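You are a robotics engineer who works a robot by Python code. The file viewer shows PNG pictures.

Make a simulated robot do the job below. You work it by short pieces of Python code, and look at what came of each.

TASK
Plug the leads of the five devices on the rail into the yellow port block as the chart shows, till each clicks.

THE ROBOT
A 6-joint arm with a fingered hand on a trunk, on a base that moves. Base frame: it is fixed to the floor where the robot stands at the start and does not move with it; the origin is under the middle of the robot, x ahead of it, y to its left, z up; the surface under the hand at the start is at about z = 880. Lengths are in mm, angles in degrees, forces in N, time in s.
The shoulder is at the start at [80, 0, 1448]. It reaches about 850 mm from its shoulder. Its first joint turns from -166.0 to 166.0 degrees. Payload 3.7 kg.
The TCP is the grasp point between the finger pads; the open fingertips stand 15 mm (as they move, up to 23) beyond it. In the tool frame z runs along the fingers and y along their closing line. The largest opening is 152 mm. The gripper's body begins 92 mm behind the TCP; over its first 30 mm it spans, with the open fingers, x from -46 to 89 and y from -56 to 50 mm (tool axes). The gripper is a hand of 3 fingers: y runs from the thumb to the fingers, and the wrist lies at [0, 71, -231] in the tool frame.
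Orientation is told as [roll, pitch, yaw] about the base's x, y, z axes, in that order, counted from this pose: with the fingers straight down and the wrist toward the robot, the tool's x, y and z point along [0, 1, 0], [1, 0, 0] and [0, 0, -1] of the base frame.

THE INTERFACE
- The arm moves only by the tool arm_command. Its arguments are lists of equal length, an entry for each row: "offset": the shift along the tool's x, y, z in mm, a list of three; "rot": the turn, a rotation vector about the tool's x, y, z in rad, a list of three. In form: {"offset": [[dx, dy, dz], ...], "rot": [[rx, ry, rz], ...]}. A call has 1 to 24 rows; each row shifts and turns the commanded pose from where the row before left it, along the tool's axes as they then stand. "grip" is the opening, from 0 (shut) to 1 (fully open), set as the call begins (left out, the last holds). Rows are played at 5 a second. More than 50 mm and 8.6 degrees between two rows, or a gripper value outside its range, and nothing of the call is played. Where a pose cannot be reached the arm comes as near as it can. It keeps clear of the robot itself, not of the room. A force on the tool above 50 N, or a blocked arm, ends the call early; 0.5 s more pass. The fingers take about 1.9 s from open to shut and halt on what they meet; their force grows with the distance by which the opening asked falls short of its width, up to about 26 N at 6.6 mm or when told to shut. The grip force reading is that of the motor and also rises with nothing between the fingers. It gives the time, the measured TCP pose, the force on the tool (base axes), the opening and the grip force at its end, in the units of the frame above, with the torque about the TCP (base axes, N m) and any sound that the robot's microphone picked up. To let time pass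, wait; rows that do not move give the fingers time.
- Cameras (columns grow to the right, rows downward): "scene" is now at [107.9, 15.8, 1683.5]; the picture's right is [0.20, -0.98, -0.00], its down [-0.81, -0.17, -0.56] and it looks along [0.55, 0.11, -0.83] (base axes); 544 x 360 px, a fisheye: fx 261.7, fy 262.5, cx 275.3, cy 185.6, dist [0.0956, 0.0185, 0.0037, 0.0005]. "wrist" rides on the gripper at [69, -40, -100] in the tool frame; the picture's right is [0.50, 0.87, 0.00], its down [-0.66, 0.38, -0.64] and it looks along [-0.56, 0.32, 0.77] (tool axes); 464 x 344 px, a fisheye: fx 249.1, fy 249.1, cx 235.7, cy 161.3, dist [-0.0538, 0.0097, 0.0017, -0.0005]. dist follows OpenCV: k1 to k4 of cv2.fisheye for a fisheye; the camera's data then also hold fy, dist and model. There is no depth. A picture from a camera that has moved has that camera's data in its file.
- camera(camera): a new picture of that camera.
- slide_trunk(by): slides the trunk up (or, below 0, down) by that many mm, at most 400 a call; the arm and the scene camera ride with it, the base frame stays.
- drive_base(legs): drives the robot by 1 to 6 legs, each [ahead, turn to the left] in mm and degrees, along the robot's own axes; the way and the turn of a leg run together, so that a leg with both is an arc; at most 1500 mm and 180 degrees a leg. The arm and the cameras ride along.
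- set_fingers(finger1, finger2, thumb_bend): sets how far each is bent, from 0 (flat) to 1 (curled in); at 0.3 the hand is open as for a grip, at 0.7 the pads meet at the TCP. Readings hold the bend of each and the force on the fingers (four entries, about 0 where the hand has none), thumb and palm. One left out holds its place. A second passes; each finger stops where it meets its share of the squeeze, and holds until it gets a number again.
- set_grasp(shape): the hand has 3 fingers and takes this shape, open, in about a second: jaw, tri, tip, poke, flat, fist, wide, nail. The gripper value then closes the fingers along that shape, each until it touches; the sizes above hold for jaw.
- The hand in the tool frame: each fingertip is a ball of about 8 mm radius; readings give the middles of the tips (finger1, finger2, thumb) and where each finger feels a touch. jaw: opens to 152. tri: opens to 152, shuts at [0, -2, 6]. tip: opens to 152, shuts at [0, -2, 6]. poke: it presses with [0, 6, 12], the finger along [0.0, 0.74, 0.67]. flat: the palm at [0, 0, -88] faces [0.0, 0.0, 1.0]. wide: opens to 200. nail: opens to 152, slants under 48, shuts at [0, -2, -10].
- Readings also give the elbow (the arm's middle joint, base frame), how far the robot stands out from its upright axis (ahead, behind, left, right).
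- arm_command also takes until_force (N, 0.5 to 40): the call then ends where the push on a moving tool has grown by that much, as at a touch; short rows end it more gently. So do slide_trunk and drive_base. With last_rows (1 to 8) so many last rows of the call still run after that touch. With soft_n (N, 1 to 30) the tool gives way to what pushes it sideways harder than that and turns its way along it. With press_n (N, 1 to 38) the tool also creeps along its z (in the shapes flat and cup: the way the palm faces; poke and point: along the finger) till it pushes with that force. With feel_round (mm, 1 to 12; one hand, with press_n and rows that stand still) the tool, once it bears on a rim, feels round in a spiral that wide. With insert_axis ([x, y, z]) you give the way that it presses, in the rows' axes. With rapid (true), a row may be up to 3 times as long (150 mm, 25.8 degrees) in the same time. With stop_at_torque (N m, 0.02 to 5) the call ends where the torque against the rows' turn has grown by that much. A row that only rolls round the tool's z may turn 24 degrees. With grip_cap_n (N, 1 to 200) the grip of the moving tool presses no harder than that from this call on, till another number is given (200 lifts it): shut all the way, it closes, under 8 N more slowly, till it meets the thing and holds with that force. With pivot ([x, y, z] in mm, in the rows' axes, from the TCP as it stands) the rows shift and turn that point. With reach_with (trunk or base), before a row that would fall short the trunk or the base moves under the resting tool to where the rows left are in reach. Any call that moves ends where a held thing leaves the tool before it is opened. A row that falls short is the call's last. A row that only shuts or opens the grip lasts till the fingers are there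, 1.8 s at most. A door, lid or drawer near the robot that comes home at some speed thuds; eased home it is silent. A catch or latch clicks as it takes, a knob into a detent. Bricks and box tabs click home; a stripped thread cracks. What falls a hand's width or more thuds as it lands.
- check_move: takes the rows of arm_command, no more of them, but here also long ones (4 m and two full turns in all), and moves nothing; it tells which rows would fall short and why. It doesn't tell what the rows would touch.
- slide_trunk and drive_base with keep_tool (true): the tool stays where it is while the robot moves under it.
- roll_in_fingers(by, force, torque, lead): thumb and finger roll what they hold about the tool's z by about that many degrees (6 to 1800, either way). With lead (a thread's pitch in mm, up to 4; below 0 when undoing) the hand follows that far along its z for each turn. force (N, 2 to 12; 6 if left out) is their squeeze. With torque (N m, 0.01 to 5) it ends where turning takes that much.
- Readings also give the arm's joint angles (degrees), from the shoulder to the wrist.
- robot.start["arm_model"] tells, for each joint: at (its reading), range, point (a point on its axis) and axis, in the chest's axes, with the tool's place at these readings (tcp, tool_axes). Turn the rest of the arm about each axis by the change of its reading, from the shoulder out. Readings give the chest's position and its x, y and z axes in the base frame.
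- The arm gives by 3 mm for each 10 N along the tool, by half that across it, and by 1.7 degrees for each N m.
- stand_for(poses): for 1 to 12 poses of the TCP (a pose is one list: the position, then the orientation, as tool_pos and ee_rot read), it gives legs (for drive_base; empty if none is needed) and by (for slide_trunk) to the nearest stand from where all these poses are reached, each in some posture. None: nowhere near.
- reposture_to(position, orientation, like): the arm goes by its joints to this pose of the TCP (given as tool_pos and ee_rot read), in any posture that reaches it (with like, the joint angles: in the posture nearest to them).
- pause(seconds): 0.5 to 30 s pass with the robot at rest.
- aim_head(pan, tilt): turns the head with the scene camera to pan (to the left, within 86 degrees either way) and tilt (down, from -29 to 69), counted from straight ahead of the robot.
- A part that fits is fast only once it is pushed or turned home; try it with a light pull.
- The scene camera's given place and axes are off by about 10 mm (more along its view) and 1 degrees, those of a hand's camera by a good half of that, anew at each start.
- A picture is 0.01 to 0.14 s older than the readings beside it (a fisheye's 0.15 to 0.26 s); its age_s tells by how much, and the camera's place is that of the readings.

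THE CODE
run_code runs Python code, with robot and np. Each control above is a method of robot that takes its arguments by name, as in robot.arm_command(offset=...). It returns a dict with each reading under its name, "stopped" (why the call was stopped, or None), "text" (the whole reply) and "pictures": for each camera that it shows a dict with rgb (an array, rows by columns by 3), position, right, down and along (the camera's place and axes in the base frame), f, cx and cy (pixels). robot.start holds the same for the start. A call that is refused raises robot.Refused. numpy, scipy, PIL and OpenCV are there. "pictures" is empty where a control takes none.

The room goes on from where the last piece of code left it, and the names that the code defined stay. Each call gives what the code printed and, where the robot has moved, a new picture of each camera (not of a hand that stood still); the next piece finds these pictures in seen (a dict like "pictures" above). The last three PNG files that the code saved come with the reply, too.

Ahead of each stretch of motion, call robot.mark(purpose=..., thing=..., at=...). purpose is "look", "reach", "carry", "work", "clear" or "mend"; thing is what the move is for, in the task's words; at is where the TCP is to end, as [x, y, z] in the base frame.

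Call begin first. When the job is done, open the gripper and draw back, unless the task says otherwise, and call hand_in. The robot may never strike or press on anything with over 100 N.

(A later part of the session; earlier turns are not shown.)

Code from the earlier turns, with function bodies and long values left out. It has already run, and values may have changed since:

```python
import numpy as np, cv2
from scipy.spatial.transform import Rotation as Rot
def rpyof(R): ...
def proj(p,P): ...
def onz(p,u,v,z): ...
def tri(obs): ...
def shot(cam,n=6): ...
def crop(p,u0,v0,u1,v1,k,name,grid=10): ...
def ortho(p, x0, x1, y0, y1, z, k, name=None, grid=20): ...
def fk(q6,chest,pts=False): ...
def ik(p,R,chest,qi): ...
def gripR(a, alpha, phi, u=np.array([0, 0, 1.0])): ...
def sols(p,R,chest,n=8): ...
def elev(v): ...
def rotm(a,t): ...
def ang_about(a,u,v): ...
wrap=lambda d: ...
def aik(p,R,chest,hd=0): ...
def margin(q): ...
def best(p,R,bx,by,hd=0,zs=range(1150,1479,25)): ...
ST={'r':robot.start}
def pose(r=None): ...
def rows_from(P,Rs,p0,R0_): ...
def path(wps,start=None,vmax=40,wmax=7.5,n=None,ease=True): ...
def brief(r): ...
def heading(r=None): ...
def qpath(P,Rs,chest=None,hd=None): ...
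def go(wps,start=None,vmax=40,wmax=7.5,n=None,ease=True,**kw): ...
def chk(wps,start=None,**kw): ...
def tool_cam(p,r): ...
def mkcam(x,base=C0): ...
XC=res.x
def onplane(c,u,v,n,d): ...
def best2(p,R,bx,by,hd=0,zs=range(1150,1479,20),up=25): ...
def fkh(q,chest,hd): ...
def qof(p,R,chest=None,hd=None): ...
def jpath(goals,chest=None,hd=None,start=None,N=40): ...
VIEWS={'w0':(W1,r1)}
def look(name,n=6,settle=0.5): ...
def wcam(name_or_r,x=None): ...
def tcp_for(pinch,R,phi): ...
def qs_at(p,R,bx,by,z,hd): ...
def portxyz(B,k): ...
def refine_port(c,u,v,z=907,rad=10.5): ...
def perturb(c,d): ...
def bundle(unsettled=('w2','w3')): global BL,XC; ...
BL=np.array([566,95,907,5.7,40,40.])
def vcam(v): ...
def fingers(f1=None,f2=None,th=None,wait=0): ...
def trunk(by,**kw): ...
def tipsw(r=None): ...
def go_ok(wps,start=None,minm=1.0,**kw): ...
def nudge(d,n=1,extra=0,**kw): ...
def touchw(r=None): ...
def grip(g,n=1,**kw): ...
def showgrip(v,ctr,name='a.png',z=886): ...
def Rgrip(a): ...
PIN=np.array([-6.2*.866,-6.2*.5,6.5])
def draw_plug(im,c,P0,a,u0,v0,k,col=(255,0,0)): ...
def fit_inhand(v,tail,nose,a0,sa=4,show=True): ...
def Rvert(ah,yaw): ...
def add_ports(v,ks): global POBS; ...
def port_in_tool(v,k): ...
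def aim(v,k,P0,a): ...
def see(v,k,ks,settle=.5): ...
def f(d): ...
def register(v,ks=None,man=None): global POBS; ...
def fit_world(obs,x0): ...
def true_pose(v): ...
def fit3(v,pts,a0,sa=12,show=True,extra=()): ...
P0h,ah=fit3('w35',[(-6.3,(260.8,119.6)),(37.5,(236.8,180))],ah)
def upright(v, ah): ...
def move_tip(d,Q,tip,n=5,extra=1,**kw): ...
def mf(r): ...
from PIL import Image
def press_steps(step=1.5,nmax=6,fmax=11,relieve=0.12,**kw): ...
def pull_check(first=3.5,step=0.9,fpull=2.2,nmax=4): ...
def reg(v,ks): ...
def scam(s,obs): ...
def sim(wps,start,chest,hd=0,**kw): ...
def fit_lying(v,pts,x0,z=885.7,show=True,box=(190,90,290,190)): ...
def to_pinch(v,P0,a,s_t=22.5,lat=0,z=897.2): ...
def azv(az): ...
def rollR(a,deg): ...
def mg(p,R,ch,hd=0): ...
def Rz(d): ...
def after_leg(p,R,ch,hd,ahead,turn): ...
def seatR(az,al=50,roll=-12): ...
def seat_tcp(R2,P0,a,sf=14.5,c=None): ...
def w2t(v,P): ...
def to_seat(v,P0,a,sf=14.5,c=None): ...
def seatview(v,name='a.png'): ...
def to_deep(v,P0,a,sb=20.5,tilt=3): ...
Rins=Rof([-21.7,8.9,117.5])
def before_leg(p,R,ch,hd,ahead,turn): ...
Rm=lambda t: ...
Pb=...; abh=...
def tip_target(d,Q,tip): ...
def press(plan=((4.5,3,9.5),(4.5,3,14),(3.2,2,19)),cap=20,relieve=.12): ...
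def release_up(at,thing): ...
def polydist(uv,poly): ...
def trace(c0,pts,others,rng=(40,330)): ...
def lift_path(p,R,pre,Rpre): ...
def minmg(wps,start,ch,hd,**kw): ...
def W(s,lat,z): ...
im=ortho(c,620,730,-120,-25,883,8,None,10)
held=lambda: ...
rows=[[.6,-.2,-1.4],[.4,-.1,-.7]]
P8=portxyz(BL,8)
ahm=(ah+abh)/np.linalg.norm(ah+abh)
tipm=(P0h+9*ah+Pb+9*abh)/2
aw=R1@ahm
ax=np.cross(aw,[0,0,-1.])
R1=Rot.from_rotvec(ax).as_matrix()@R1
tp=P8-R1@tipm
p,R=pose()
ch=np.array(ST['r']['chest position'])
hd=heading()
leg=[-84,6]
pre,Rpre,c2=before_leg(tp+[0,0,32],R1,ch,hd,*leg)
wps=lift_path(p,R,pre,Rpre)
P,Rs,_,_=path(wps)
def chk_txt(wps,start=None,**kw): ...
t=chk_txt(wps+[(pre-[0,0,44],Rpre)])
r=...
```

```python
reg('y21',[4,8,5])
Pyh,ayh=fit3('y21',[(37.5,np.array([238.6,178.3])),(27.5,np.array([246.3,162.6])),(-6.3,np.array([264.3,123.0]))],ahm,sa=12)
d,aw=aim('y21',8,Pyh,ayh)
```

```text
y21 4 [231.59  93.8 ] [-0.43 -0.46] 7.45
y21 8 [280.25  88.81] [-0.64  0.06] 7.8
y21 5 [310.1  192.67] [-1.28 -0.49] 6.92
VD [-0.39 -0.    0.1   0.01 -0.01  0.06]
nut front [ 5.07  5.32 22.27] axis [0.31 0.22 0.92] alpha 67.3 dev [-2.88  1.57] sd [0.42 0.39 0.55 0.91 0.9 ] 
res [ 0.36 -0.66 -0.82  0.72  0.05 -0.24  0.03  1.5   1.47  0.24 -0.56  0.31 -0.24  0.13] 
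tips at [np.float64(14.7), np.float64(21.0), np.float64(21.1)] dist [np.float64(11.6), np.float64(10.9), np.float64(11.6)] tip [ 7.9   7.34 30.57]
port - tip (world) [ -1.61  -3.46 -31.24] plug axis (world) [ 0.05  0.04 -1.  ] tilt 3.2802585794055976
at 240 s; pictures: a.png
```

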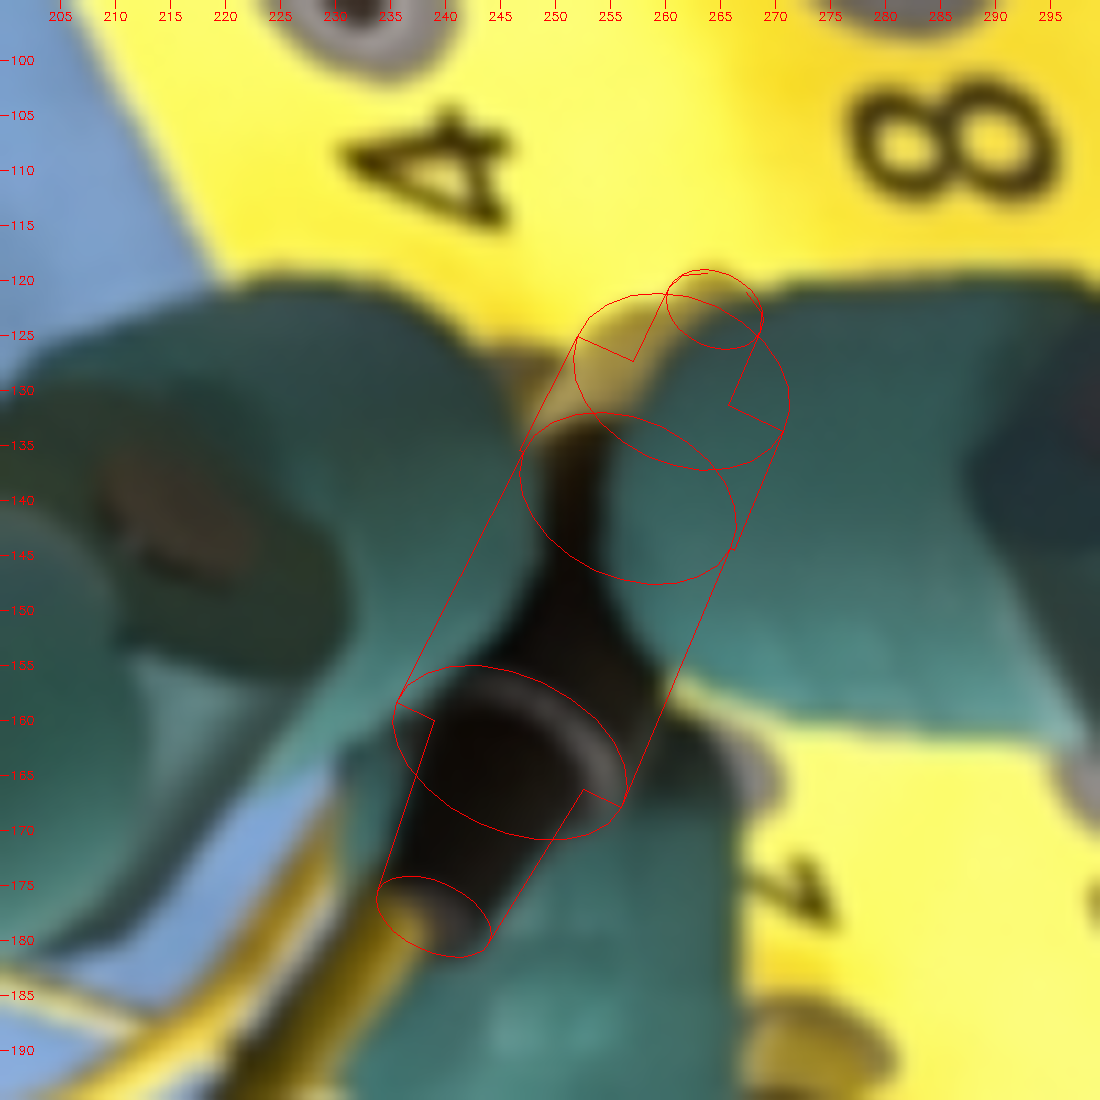

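```python
Q=upright('y21',ayh); tipy=Pyh+9*ayh
tg=tip_target(d+[0,0,4.5],Q,tipy); mid=tip_target(d*[1,1,.6],Q,tipy)
go_ok([mid,tg],vmax=10)
w=see('y22',8,[4,5]); d,_=aim('y22',8,Pyh,ayh)
im=crop(w,215,95,300,195,11,None,5); draw_plug(im,mkcam(XC),Pyh,ayh,215,95,11); Image.fromarray(im).save('a.png')
```

```text
t 241.9 stop None pos [539.5, -27.2, 947.3] rpy [-19.0, 12.8, 132.4] F [0.5, 0.8, -0.5] T [0.0, 0.02, 0.01]
   q [-2.0, -15.8, 0.0, 118.7, -28.0, -53.8, -123.8] chest [120.2, 25.9, 1456.7] bend [0.69, 0.68, 0.67] ff [7.9, 8.4, 0.1, 0.0, 6.8, 0.0] tips [[10.5, 5.8, 4.4], [-11.1, 5.3, 5.0], [0.4, -10.7, 4.9]]
   extra {'touch': [[5.2, 3.8, 6.8], [-6.0, 3.8, 3.3], [-0.6, -6.0, 4.0]], "joints allow a turn about the tool's z of": [80.0, -20.0]}
t 242.4 stop None pos [539.5, -27.1, 947.4] rpy [-19.0, 12.8, 132.4] F [0.7, 0.2, 0.7] T [0.01, 0.01, -0.01]
   q [-2.0, -15.8, 0.0, 118.7, -28.0, -53.9, -123.8] chest [120.2, 25.8, 1456.7] bend [0.69, 0.68, 0.67] ff [7.9, 8.4, 0.0, 0.0, 6.8, 0.0] tips [[10.5, 5.8, 4.4], [-11.1, 5.3, 5.0], [0.4, -10.7, 4.9]]
   extra {'mean force': [0.31, -0.29, -0.53], 'touch': [[5.7, 5.0, 7.1], [-6.2, 3.0, 4.3], [-1.4, -5.7, 4.3]]}
y22 4 [221.56 129.97] [6.33 8.94] 9.3
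y22 5 [301.38 220.78] [-1.    0.77] 6.68
Traceback (most recent call last):
  File "code159", line 5, in <module>
    w=see('y22',8,[4,5]); d,_=aim('y22',8,Pyh,ayh)
  File "code66", line 8, in see
    VD[v]=least_squares(f,np.zeros(6)).x; print('VD',VD[v])
          ~~~~~~~~~~~~~^^^^^^^^^^^^^^^
  File "code66", line 7, in f
    c=perturb(c0,d); return np.r_[np.concatenate([(proj(c,portxyz(BL,kk))-uv)/.25 for _,kk,uv in vs]),d[:3]/.8,d[3:]/.12]
                                  ~~~~~~~~~~~~~~^^^^^^^^^^^^^^^^^^^^^^^^^^^^^^^^^^^^^^^^^^^^^^^^^^^^^
ValueError: need at least one array to concatenate
at 243 s; pictures: scene, wrist
```

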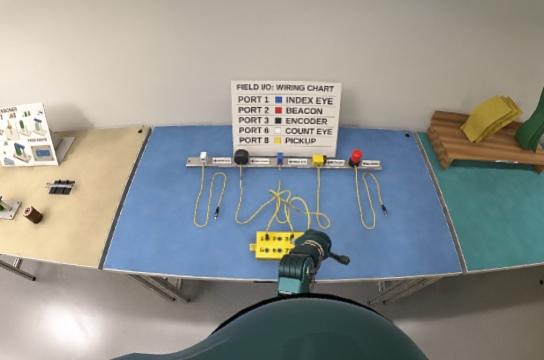

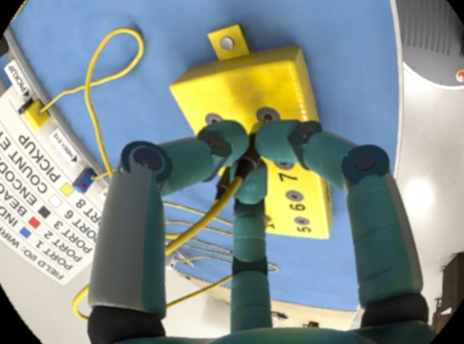

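```python
def ringview(v,box=(200,95,315,230),k=8,name='a.png',cam=None):
    c=cam or vcam(v); im=crop(VIEWS[v][0],*box,k,None,5); t=np.linspace(0,6.283,40); circ=np.stack([np.cos(t),np.sin(t),0*t],-1)
    for kk in range(1,9):
        for rad in (3,8):
            pts=(proj(c,portxyz(BL,kk)+rad*circ)-box[:2]+.5)*k; cv2.polylines(im,[pts.round().astype(np.int32)],False,(0,255,0),1)
    Image.fromarray(im).save(name)
ringview('y22'); print([(k,np.round(proj(vcam('y22'),portxyz(BL,k)),1)) for k in (4,8,6,5)])
crop(VIEWS['y22'][0],245,98,285,135,24,'b.png',5);
```

```text
[(4, array([215.2, 121. ])), (8, array([268.2, 115.9])), (6, array([294.8, 194.8])), (5, array([302.4, 220. ]))]
at 243 s; pictures: a.png, b.png
```

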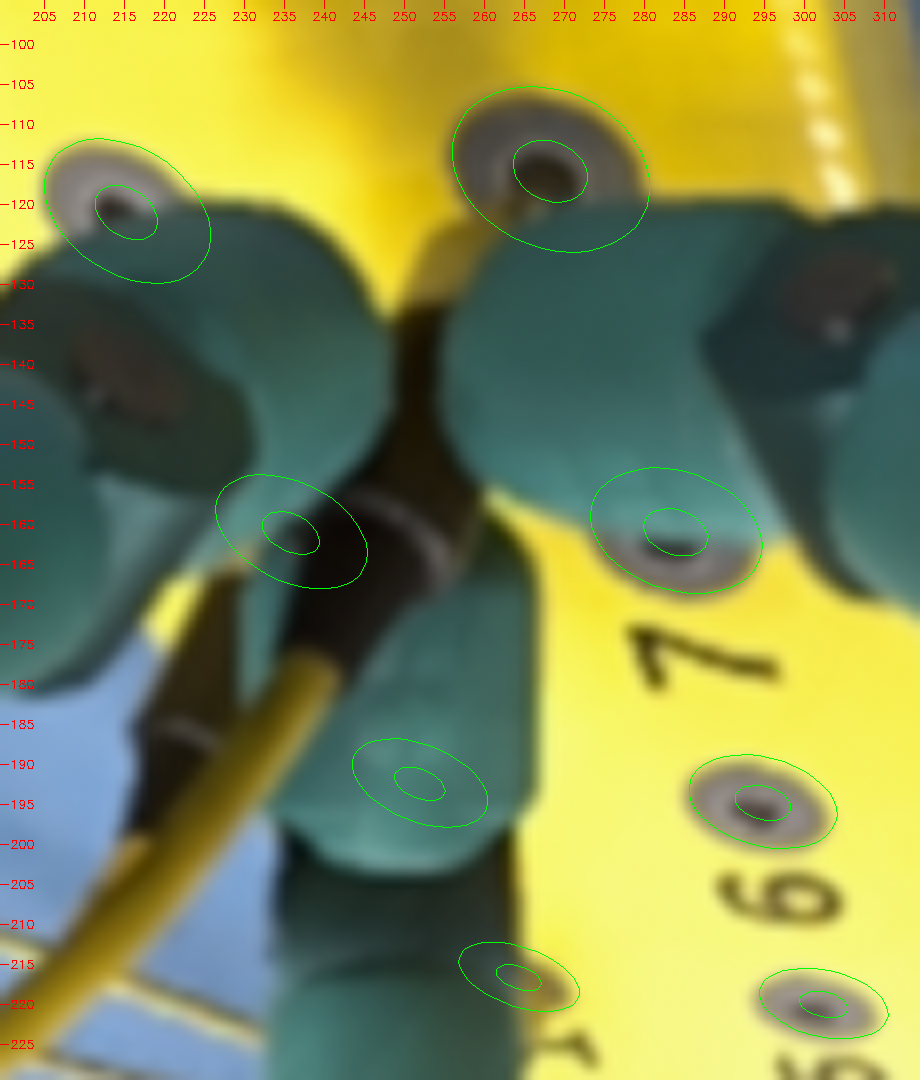

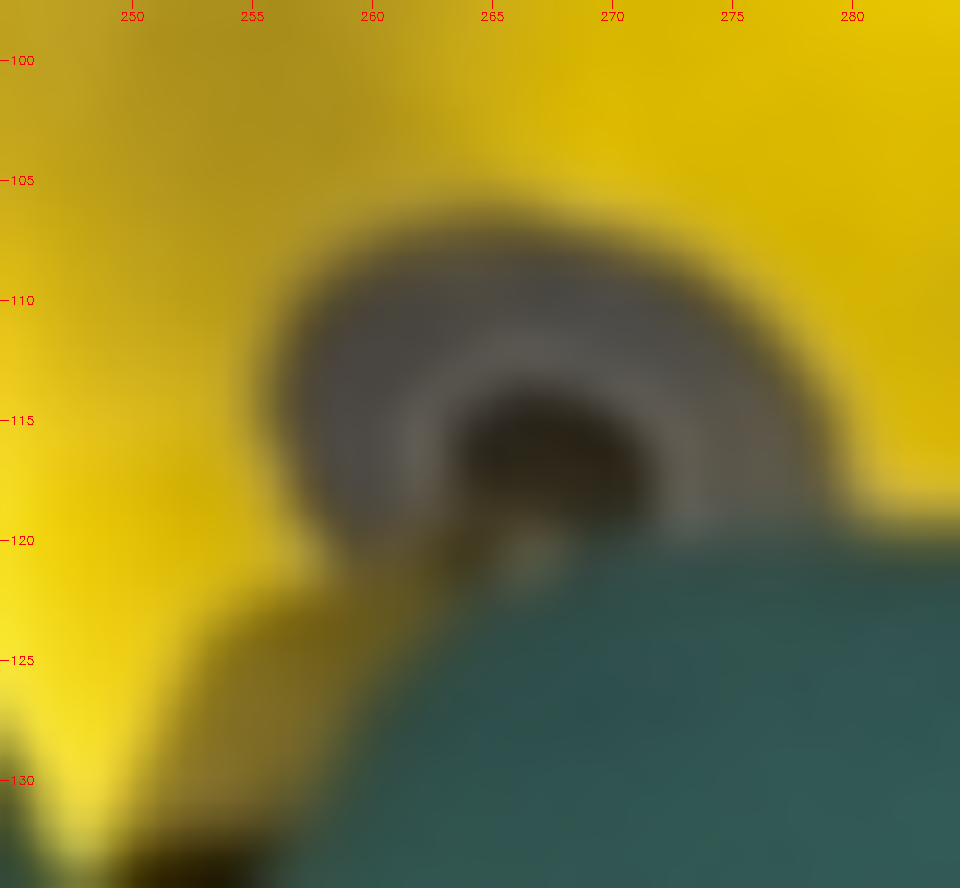

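```python
register('y22',man={8:(267.4,116.8),6:(294.1,195.4),5:(301.5,220.7),4:(214.6,121.9)})
d,_=aim('y22',8,Pyh,ayh)
robot.mark(purpose='work',thing='pickup plug into port 8',at=[539,-27,933])
r=nudge(d+[0,0,-2.3],n=4,extra=1)
w=look('y23',settle=0); ringview('y23',box=(235,95,305,205),k=9,cam=wcam('y23'))
```

```text
y22 VD [-0.45 -0.42 -0.28 -0.04  0.01  0.04] res [-0.   0.  -0.1  0.1  0.2 -0.1 -0.1 -0. ]
port - tip (world) [ 0.24  0.76 -4.56] plug axis (world) [-0.  0. -1.] tilt nan
t 244.1 stop None pos [538.1, -27.0, 941.2] rpy [-18.9, 12.9, 132.6] F [-1.1, -0.1, 2.0] T [0.0, 0.01, -0.03]
   q [-2.2, -16.0, 0.0, 117.5, -28.7, -52.7, -122.8] chest [120.8, 26.0, 1457.9] bend [0.7, 0.68, 0.67] ff [12.3, 12.1, 0.1, 0.1, 11.1, 0.1] tips [[10.5, 5.8, 4.4], [-11.1, 5.3, 5.0], [-0.4, -11.0, 3.7]]
   extra {'touch': [[6.3, 3.7, 7.1], [-6.0, 3.5, 4.5], [-1.5, -5.6, 4.2]], "joints allow a turn about the tool's z of": [90.0, -20.0]}
at 244 s; pictures: scene, wrist, a.png
```

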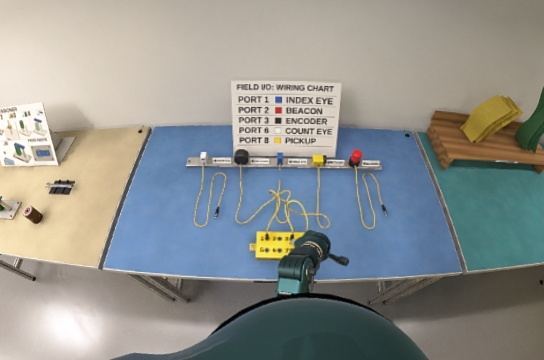

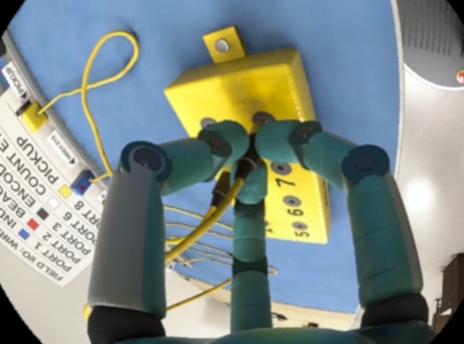

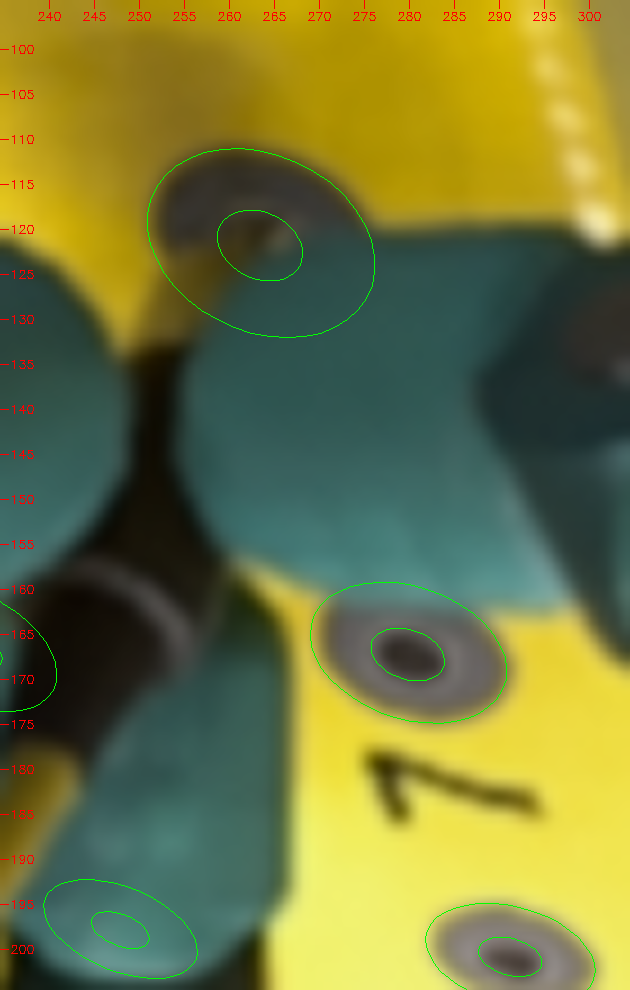

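```python
heard=press(((4.5,3,9.5),(4.5,3,14),(4.0,2,19))); print(heard)
w=look('y24',settle=0)
if 'snap' in heard and ST['r']['wrist_force'][2]>9:
    robot.mark(purpose='work',thing='light pull on the pickup plug in port 8',at=[539,-27,935])
    r=pull_check(0.45*ST['r']['wrist_force'][2]+1.8,1.2,2.2,4)
w=look('y25',settle=0)
Image.fromarray(np.hstack([crop(VIEWS[v][0],220,95,295,190,7,None,5) for v in ('y23','y24','y25')])).save('a.png')
```

```text
0 t 245.0 pos [537.5, -26.5, 938.6] F [-2.6, -0.4, 5.6] ff [17.6, 17.3, 0.0, 0.0, 15.4, 0.1] open 12.9 None heard None
1 t 246.1 pos [537.3, -27.5, 937.4] F [-3.9, -0.9, 10.9] ff [19.6, 17.7, 0.0, 0.1, 15.9, 0.1] open 12.9 None heard None
2 t 247.0 pos [537.7, -27.4, 933.1] F [-1.9, -0.4, 11.1] ff [19.5, 18.2, 0.0, 0.0, 16.3, 0.0] open 13.0 None heard snap
['snap']
0 t 247.9 pos [536.2, -27.5, 933.7] F [0.0, 0.3, -1.0] ff [12.1, 13.6, 0.0, 0.0, 11.2, 0.1] None None
1 t 248.6 pos [536.3, -27.5, 934.2] F [-0.2, -1.3, -4.6] ff [12.0, 13.6, 0.0, 0.1, 11.4, 0.0] None None
at 249 s; pictures: scene, wrist, a.png
```

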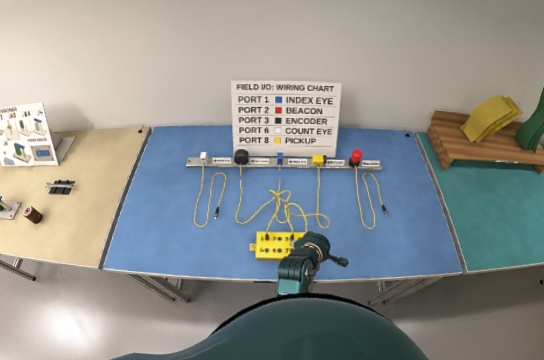

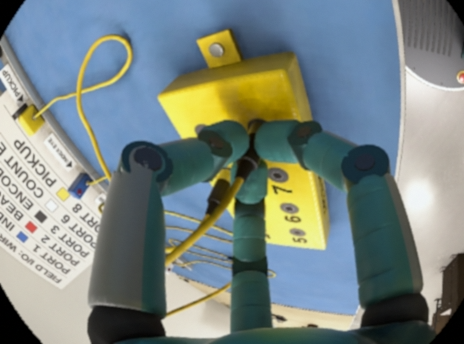

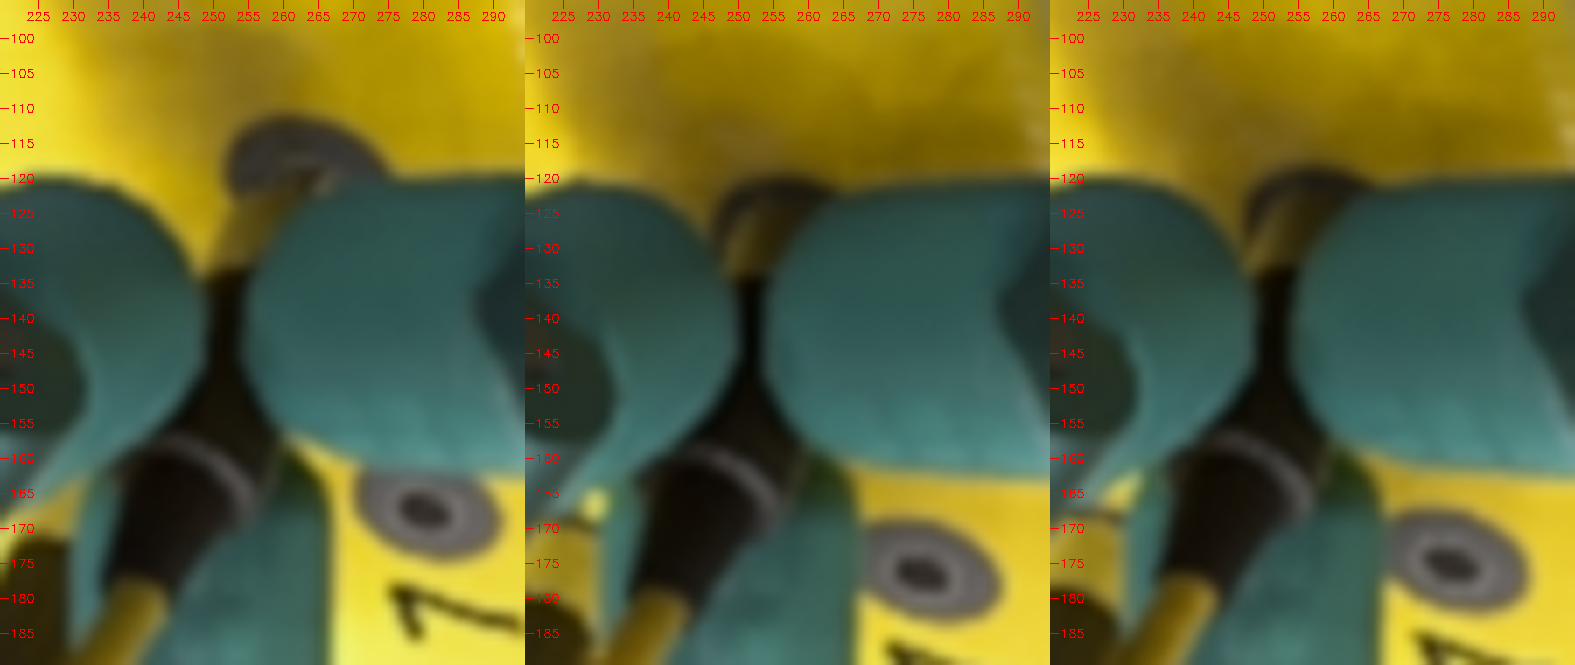

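```python
release_up([540,-27,1014],'pickup plug in port 8')
w=look('c8',settle=.5); s=shot('scene'); sc8=s
crop(s,190,145,410,275,6,'b.png',10); crop(w,20,0,360,260,4,'a.png',20);
```

```text
t 251.9 stop None pos [540.2, -27.3, 1015.2] rpy [-19.0, 13.0, 132.3] F [0.5, -0.1, 0.1] T [-0.01, -0.01, 0.0]
   q [-2.2, -12.7, 0.0, 131.5, -24.3, -68.1, -131.6] chest [119.9, 24.6, 1457.4] bend [0.64, 0.65, 0.64] ff [0.0, 0.0, 0.0, 0.0, 0.0, 0.1] tips [[16.9, 10.3, 6.0], [-16.0, 8.9, 6.3], [0.1, -19.1, 5.2]]
   extra {"joints allow a turn about the tool's z of": [60.0, -30.0]}
at 252 s; pictures: scene, wrist, b.png, a.png
```

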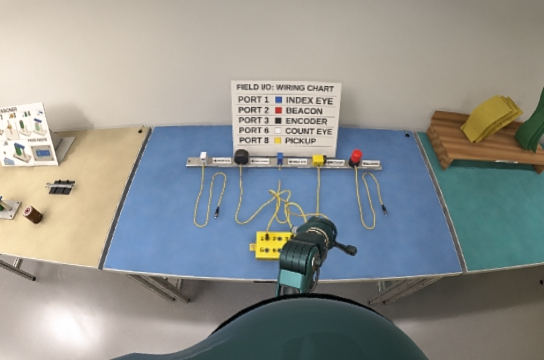

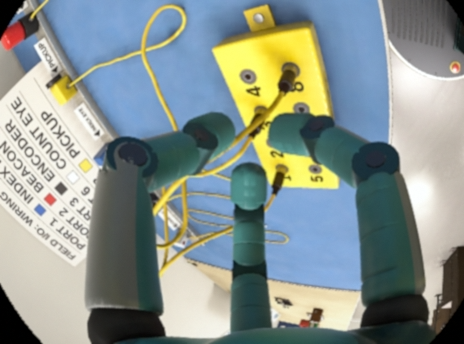

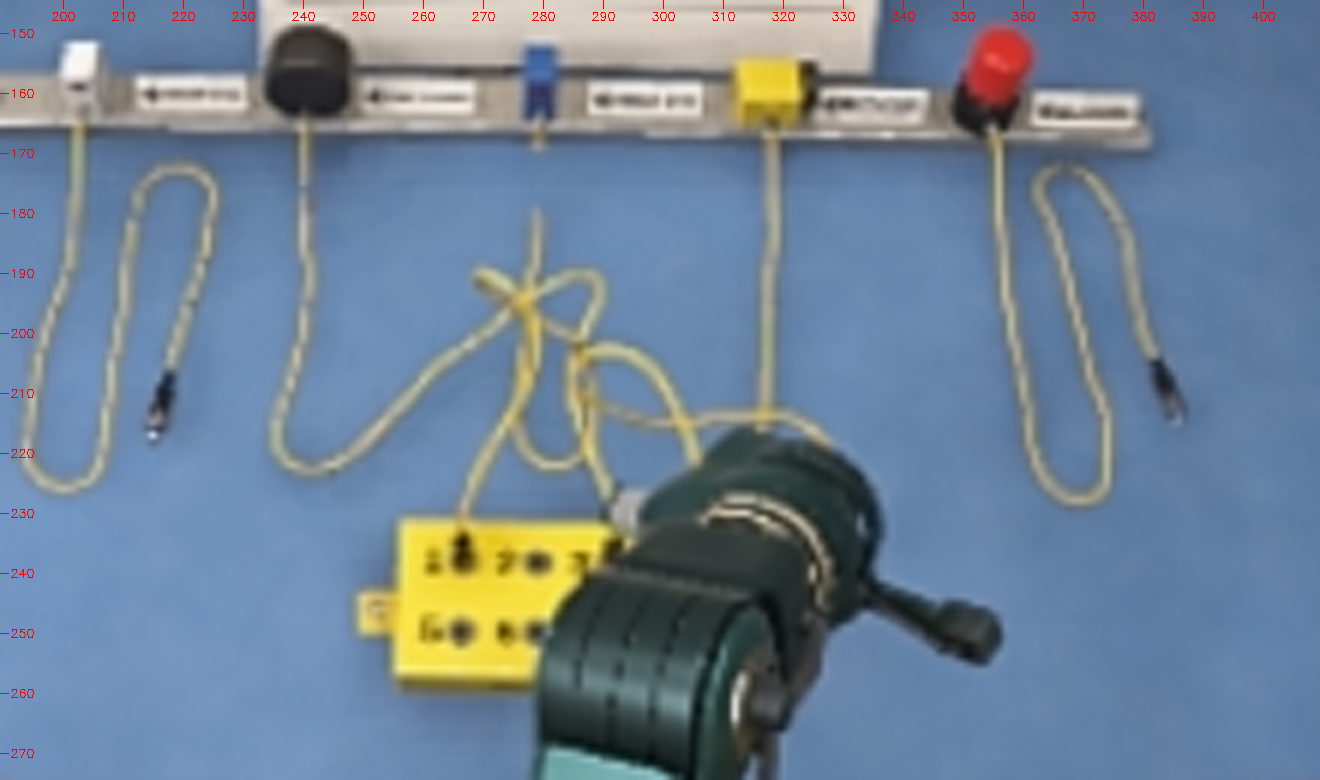

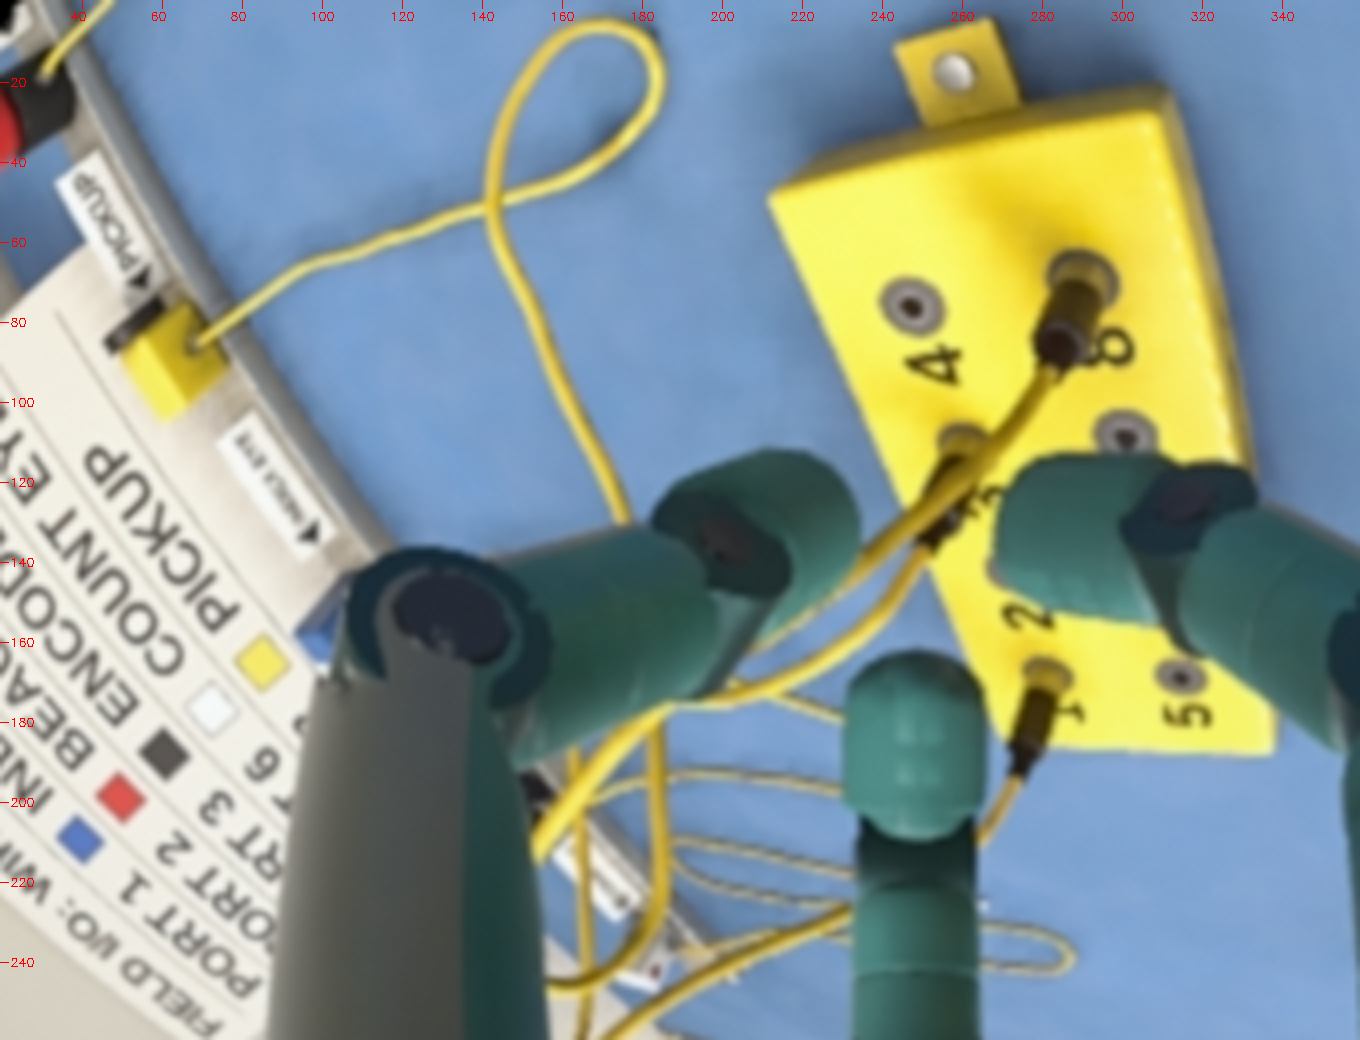

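```python
reg('c8',[4,5]); register('c8',man={4:(247.5,76),5:(314.5,168.5),7:(300.7,109)})
cw=vcam('c8'); c25=wcam('y25')
SD=scam(sc8,[(portxyz(BL,2),(279.1,238.2)),(portxyz(BL,5),(266.3,249.8)),(portxyz(BL,6),(279.2,250.0)),((662,284,885.7),(216.8,209))]); cs=perturb(sc8,SD)
pl_s=[(306,222),(304,214),(300,207),(295,203.5),(290,202.5),(287,204),(286.5,208),(290,212),(297,214.5),(305,214.5),(313,213.5),(320,214),(327,218)]
pl_25=[(240,185),(215,215),(170,260),(120,300),(88,315),(85,305),(100,240),(108,180),(100,160),(90,130),(80,100),(82,75),(92,48),(108,37),(125,42),(131,58),(120,75),(95,86),(60,96),(40,113)]
yel=trace(cw,[(272,107),(255,122),(236,140),(210,162),(180,180),(155,210),(155,244),(170,245),(183,230),(183,185),(175,128),(160,95),(145,65),(143,45),(150,20),(170,5),(184,20),(170,40)],[(c25,pl_25,.5),(cs,pl_s+[(330,222),(330,228),(324,231),(318,226),(317,215)],2)])
print('red plug by scene',onz(cs,382,204.8,885.7),onz(cs,385.7,214.3,885.7),'loop',[np.round(onz(cs,u,v,882)[:2]) for u,v in [(374,212),(373,222),(368,228),(362,222),(371,198),(378,190),(375,178),(367,172.5)]])
```

```text
c8 4 [247.74  76.26] [ 0.22 -1.03] 7.45
c8 5 [315.46 167.72] [ 0.32 -1.58] 7.28
VD [-0.03  0.26  0.95  0.13  0.01 -0.04]
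c8 VD [-0.11  0.42  0.49  0.01 -0.03  0.13] res [-0.2  0.4  0.3  0.1 -0.  -0.4]
scene corr [ 16.87  10.03 -16.89  -0.59  -0.54  -0.24] [-0.1 -0.2 -0.2 -0.  -0.2 -0.   0.4  0.3]
(272, 107) [531. -42. 994.] 37.3
(255, 122) [ 540.  -38. 1001.] 30.6
(236, 140) [ 555.  -24. 1001.] 24.6
(210, 162) [ 571.  -14. 1011.] 11.7
(180, 180) [ 589.  -11. 1025.] 6.1
(155, 210) [ 607.    3. 1044.] 1.3
(155, 244) [ 616.   30. 1059.] 10.7
(170, 245) [ 614.   44. 1051.] 13.3
(183, 230) [ 607.   41. 1037.] 10.8
(183, 185) [ 583.  -12. 1029.] 1.6
(175, 128) [625. -12. 975.] 5.3
(160, 95) [647. -33. 954.] 0.5
(145, 65) [656. -62. 946.] 5.7
(143, 45) [671. -77. 923.] 5.1
(150, 20) [669. -97. 902.] 3.0
(170, 5) [ 641. -105.  899.] 0.2
(184, 20) [608. -89. 933.] 5.4
(170, 40) [675. -64. 878.] 0.3
red plug by scene [ 748.73 -301.67  885.7 ] [ 710.26 -311.61  885.7 ] loop [array([ 718., -269.]), array([ 677., -262.]), array([ 652., -242.]), array([ 673., -221.]), array([ 776., -263.]), array([ 815., -295.]), array([ 871., -289.]), array([ 894., -258.])]
at 252 s; pictures: none, as the robot has not moved
```

```python
ar=azv(195); pr=np.array([733,-311,889.5]); Rr_=Rgrip(ar); tr=pr-Rr_@PIN
p,R=pose(); ch=np.array(ST['r']['chest position']); hd=heading(); print(ch,hd)
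for ahead in (175,190,205):
  for turn in (-30,-40,-50,-60):
    p2,Rr,c2,h2=after_leg(p,R,ch,hd,ahead,turn); b=(-99,)
    for z in range(1330,1460,10):
        c3=[c2[0],c2[1],z]; m=min(mg(tr,Rr_,c3,h2),mg(tr+[8,0,0],Rr_,c3,h2),mg(tr+[10,0,25],Rr_,c3,h2))
        if m>b[0]: b=(round(m,1),z)
    print(ahead,turn,np.round(p2),np.round(c2),round(h2),b)
print('table edge',[np.round(onz(cs,u,v,880)[:2]) for u,v in [(110,270),(200,277),(380,278),(455,274)]])
```

```text
[ 119.9   24.5 1457.4] -4.749367705093957
175 -30 [ 620. -289. 1015.] [ 283.  -34. 1457.] -35 (np.float64(10.6), 1370)
175 -40 [ 564. -357. 1015.] [ 276.  -47. 1457.] -45 (np.float64(11.5), 1350)
175 -50 [ 497. -415. 1015.] [ 267.  -60. 1457.] -55 (np.float64(9.8), 1330)
175 -60 [ 422. -461. 1015.] [ 257.  -71. 1457.] -65 (-99,)
190 -30 [ 634. -294. 1015.] [ 297.  -39. 1457.] -35 (np.float64(11.4), 1390)
190 -40 [ 577. -364. 1015.] [ 289.  -53. 1457.] -45 (np.float64(12.3), 1370)
190 -50 [ 510. -422. 1015.] [ 280.  -67. 1457.] -55 (np.float64(12.6), 1340)
190 -60 [ 434. -469. 1015.] [ 269.  -79. 1457.] -65 (np.float64(5.6), 1330)
205 -30 [ 648. -299. 1015.] [ 311.  -44. 1457.] -35 (np.float64(12.5), 1410)
205 -40 [ 591. -370. 1015.] [ 302.  -60. 1457.] -45 (np.float64(13.5), 1390)
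205 -50 [ 522. -429. 1015.] [ 292.  -74. 1457.] -55 (np.float64(13.6), 1360)
205 -60 [ 446. -477. 1015.] [ 281.  -87. 1457.] -65 (np.float64(12.4), 1330)
table edge [array([387., 601.]), array([422., 287.]), array([ 479., -273.]), array([ 503., -553.])]
at 252 s; pictures: none, as the robot has not moved
```

```python
leg=[184,-35]; p2,Rr,c2,h2=after_leg(p,R,ch,hd,*leg); dz=ch[2]-1378
H=tr+[8,2,24]
print(minmg([(H+[0,0,dz],Rr_)],(p2,Rr),c2,h2)); assert minmg([(H+[0,0,dz],Rr_)],(p2,Rr),c2,h2)>2
robot.mark(purpose='reach',thing='beacon plug (red)',at=np.round(tr).tolist())
r=robot.drive_base(legs=[leg]); ST['r']=r; brief(r)
ST['r']=robot.pause(seconds=.5)
go_ok([(H+[0,0,dz],Rr_)],grip=19/152)
trunk(-float(dz))
w=look('r1',settle=.6); brief(ST['r'])
im=ortho(wcam('r1'),680,790,-355,-255,885,8,None,10)
for t in tipsw(): cv2.circle(im,(int((-255-t[1])*8),int((790-t[0])*8)),8*8,(255,0,0),1)
Image.fromarray(im).save('a.png'); crop(w,190,70,300,190,8,'b.png',5); print(tipsw())
```

```text
11.445149273406543
t 254.8 stop None pos [613.2, -317.9, 1014.3] rpy [-18.9, 12.8, 99.0] F [0.1, -0.1, 0.9] T [-0.03, 0.07, -0.01]
   q [-2.0, -12.8, 0.0, 131.5, -24.1, -68.0, -131.7] chest [292.8, -42.4, 1458.1] bend [0.64, 0.65, 0.64] ff [0.1, 0.0, 0.0, 0.0, 0.1, 0.1] tips [[16.9, 10.3, 6.0], [-16.0, 8.9, 6.3], [0.1, -19.1, 5.2]]
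t 258.2 stop None pos [739.6, -308.0, 1001.8] rpy [41.3, -17.8, 127.4] F [-0.1, 0.1, 0.4] T [0.01, 0.05, -0.03]
   q [-25.4, 40.4, 0.0, 50.2, -41.8, -89.9, -161.3] chest [291.3, -41.0, 1457.8] bend [0.65, 0.65, 0.65] ff [0.0, 0.0, 0.0, 0.1, 0.1, 0.1] tips [[14.8, 9.8, 5.8], [-14.6, 8.4, 5.7], [0.0, -18.1, 5.4]]
   extra {"joints allow a turn about the tool's z of": [30.0, -10.0]}
t 259.7 stop None pos [739.7, -307.0, 922.0] rpy [41.1, -17.7, 127.2] F [-0.4, -0.5, 0.3] T [0.0, 0.0, 0.01]
   q [-25.4, 40.3, 0.0, 50.6, -41.8, -90.0, -161.4] chest [292.2, -42.9, 1378.7] bend [0.65, 0.65, 0.65] ff [0.0, 0.1, 0.0, 0.0, 0.0, 0.0] tips [[14.8, 9.8, 5.8], [-14.6, 8.4, 5.7], [0.0, -18.1, 5.4]]
t 260.3 stop None pos [739.7, -307.1, 921.8] rpy [41.1, -17.7, 127.2] F [0.9, -0.3, -0.2] T [0.0, 0.02, -0.04]
   q [-25.4, 40.3, 0.0, 50.5, -41.8, -89.9, -161.3] chest [292.2, -42.9, 1378.7] bend [0.65, 0.65, 0.65] ff [0.1, 0.1, 0.1, 0.0, 0.0, 0.1] tips [[14.8, 9.8, 5.8], [-14.6, 8.4, 5.7], [0.0, -18.1, 5.4]]
   extra {'mean force': [-0.02, 0.1, 0.05]}
[[ 723.12 -310.01  929.88]
 [ 738.09 -292.98  911.12]
 [ 746.55 -322.    912.42]]
at 260 s; pictures: scene, wrist, a.png, b.png
```

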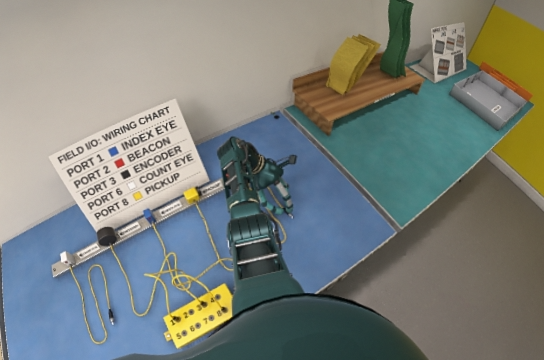

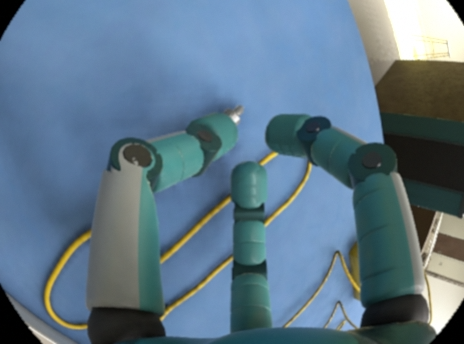

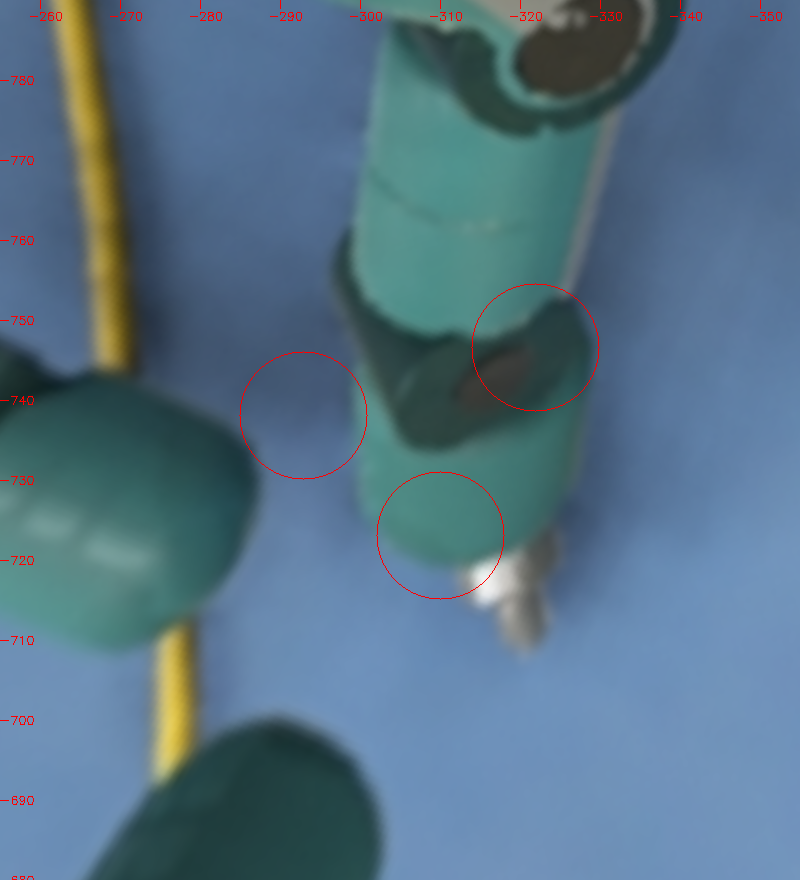

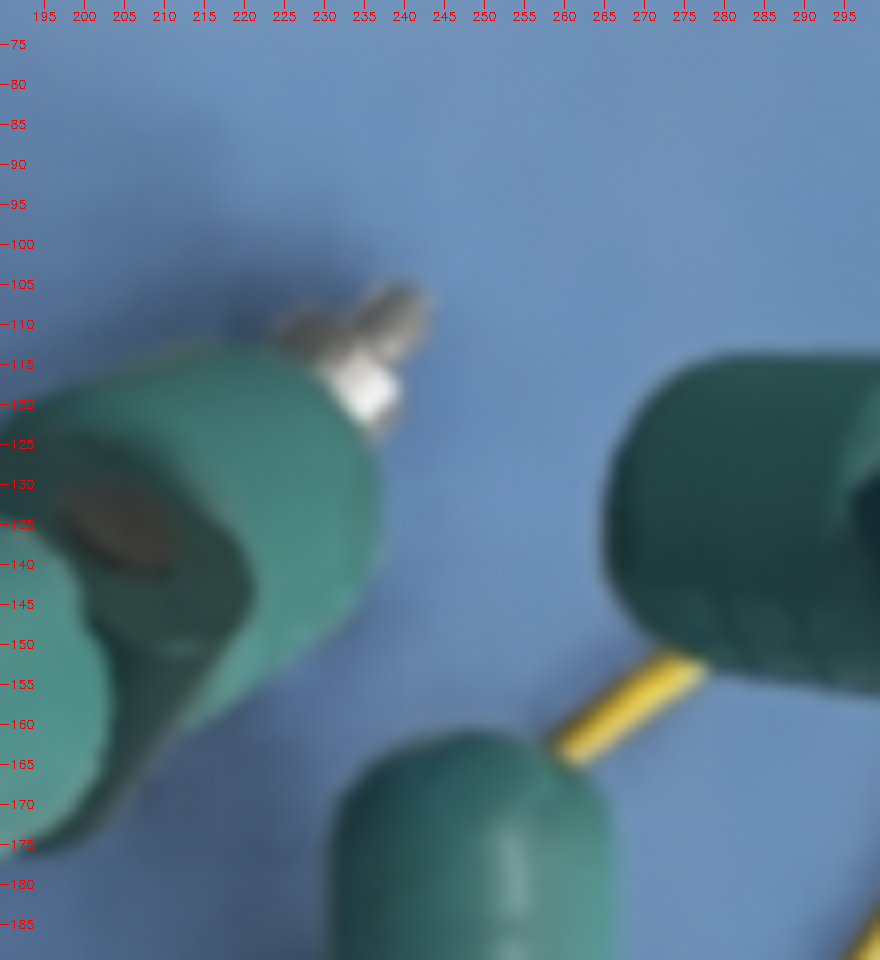

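```python
c=wcam('r1'); nose=onz(c,239,109.3,885.7); Pw=nose-6.3*ar; print(Pw)
d=to_pinch('r1',Pw,ar,s_t=22.5,z=906); p,R=pose(); print(d)
go_ok([(p+d*[.85,.85,.5],R),(p+d,R)],vmax=8)
w=look('r2',settle=0); crop(w,190,90,290,190,9,'b.png',5);
```

```text
[ 718.79 -319.15  885.7 ]
[ -1.79  -5.84 -15.8 ]
t 261.4 stop None pos [738.1, -313.5, 908.5] rpy [41.1, -17.7, 127.2] F [-0.4, -0.5, -0.2] T [0.0, -0.02, -0.03]
   q [-24.8, 41.1, 0.0, 46.0, -41.9, -86.7, -159.2] chest [292.3, -43.0, 1378.7] bend [0.65, 0.65, 0.65] ff [0.1, 0.0, 0.0, 0.1, 0.0, 0.0] tips [[14.8, 9.8, 5.8], [-14.6, 8.4, 5.7], [0.0, -18.1, 5.4]]
   extra {"joints allow a turn about the tool's z of": [20.0, -10.0]}
at 261 s; pictures: scene, wrist, b.png
```

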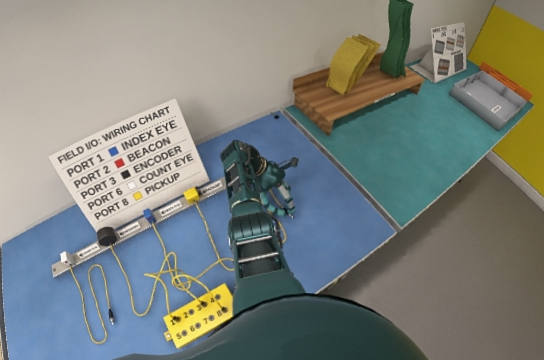

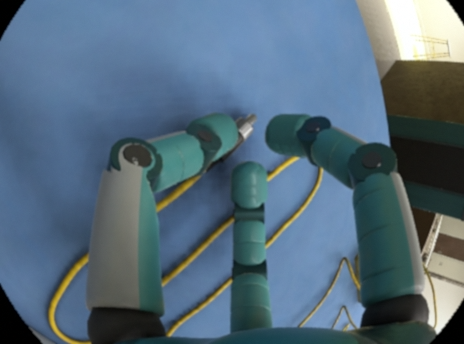

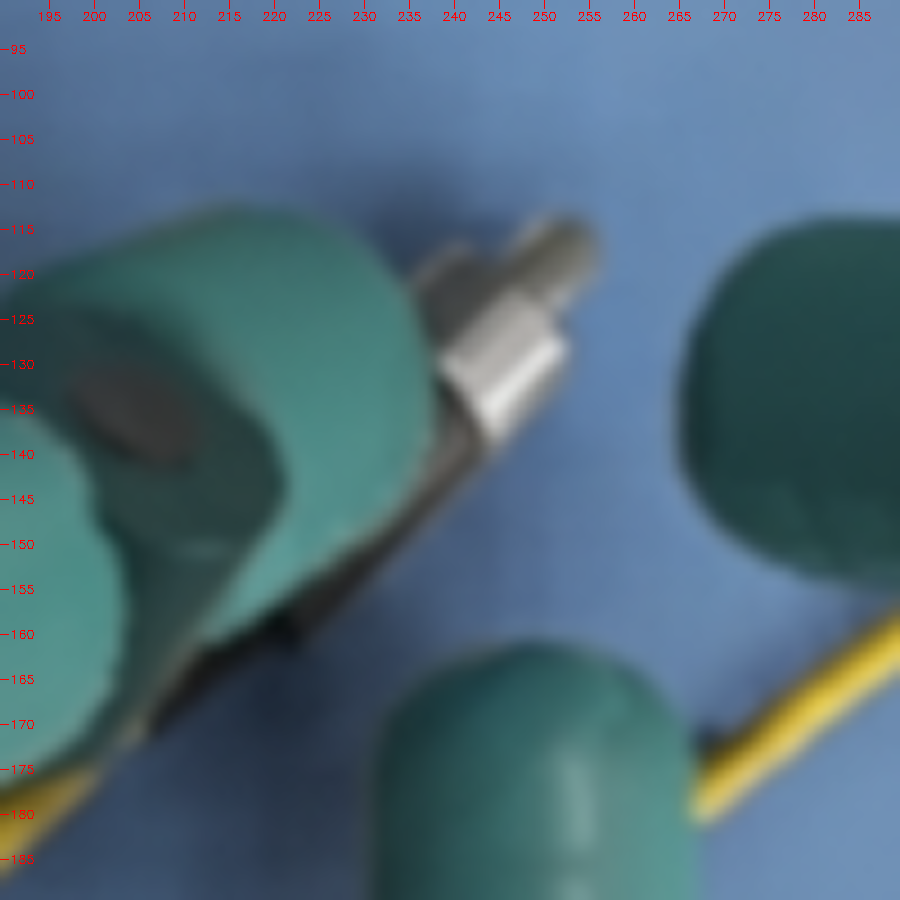

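```python
Pw,aw=fit_lying('r2',[(-6.3,(251.5,118.7)),(37.5,(203.3,168.0))],(719,-319,195),show=True)
d=to_pinch('r2',Pw,aw,s_t=22.0,z=897.2); print(d)
p,R=pose()
rows=[d*[.6,.6,.3],d*[.4,.4,.3],d*[0,0,.22],d*[0,0,.18],d*0]
r=robot.arm_command(offset=[(R.T@x).tolist() for x in rows],rot=[[0,0,0]]*5); ST['r']=r; brief(r)
w=look('r3',settle=0)
Image.fromarray(np.hstack([crop(VIEWS[v][0],190,90,290,190,7,None,5) for v in ('r3','w22a')])).save('b.png')
```

```text
nut front [ 719.54 -320.39  885.7 ] az 193.3 res [ 0.28 -0.17 -0.2   0.16] | ball mid: s 22.1 lateral -1.5 z 898.5 skew 2.9
[  0.23  -1.44 -11.3 ]
t 262.6 stop None pos [740.2, -315.7, 900.2] rpy [41.2, -17.5, 127.1] F [-2.3, 0.0, 11.7] T [0.0, 0.02, 0.0]
   q [-24.7, 42.4, 0.0, 41.1, -42.2, -83.9, -157.0] chest [289.4, -40.8, 1379.5] bend [0.65, 0.66, 0.65] ff [0.0, 6.2, 0.0, 0.0, 5.0, 0.0] tips [[14.8, 9.8, 5.8], [-14.6, 8.4, 5.7], [0.6, -17.3, 5.8]]
   extra {'touch': [None, [-22.0, 6.8, 11.2], [-4.8, -18.6, 13.7]], "joints allow a turn about the tool's z of": [20.0, -10.0]}
at 263 s; pictures: scene, wrist, a.png, b.png
```

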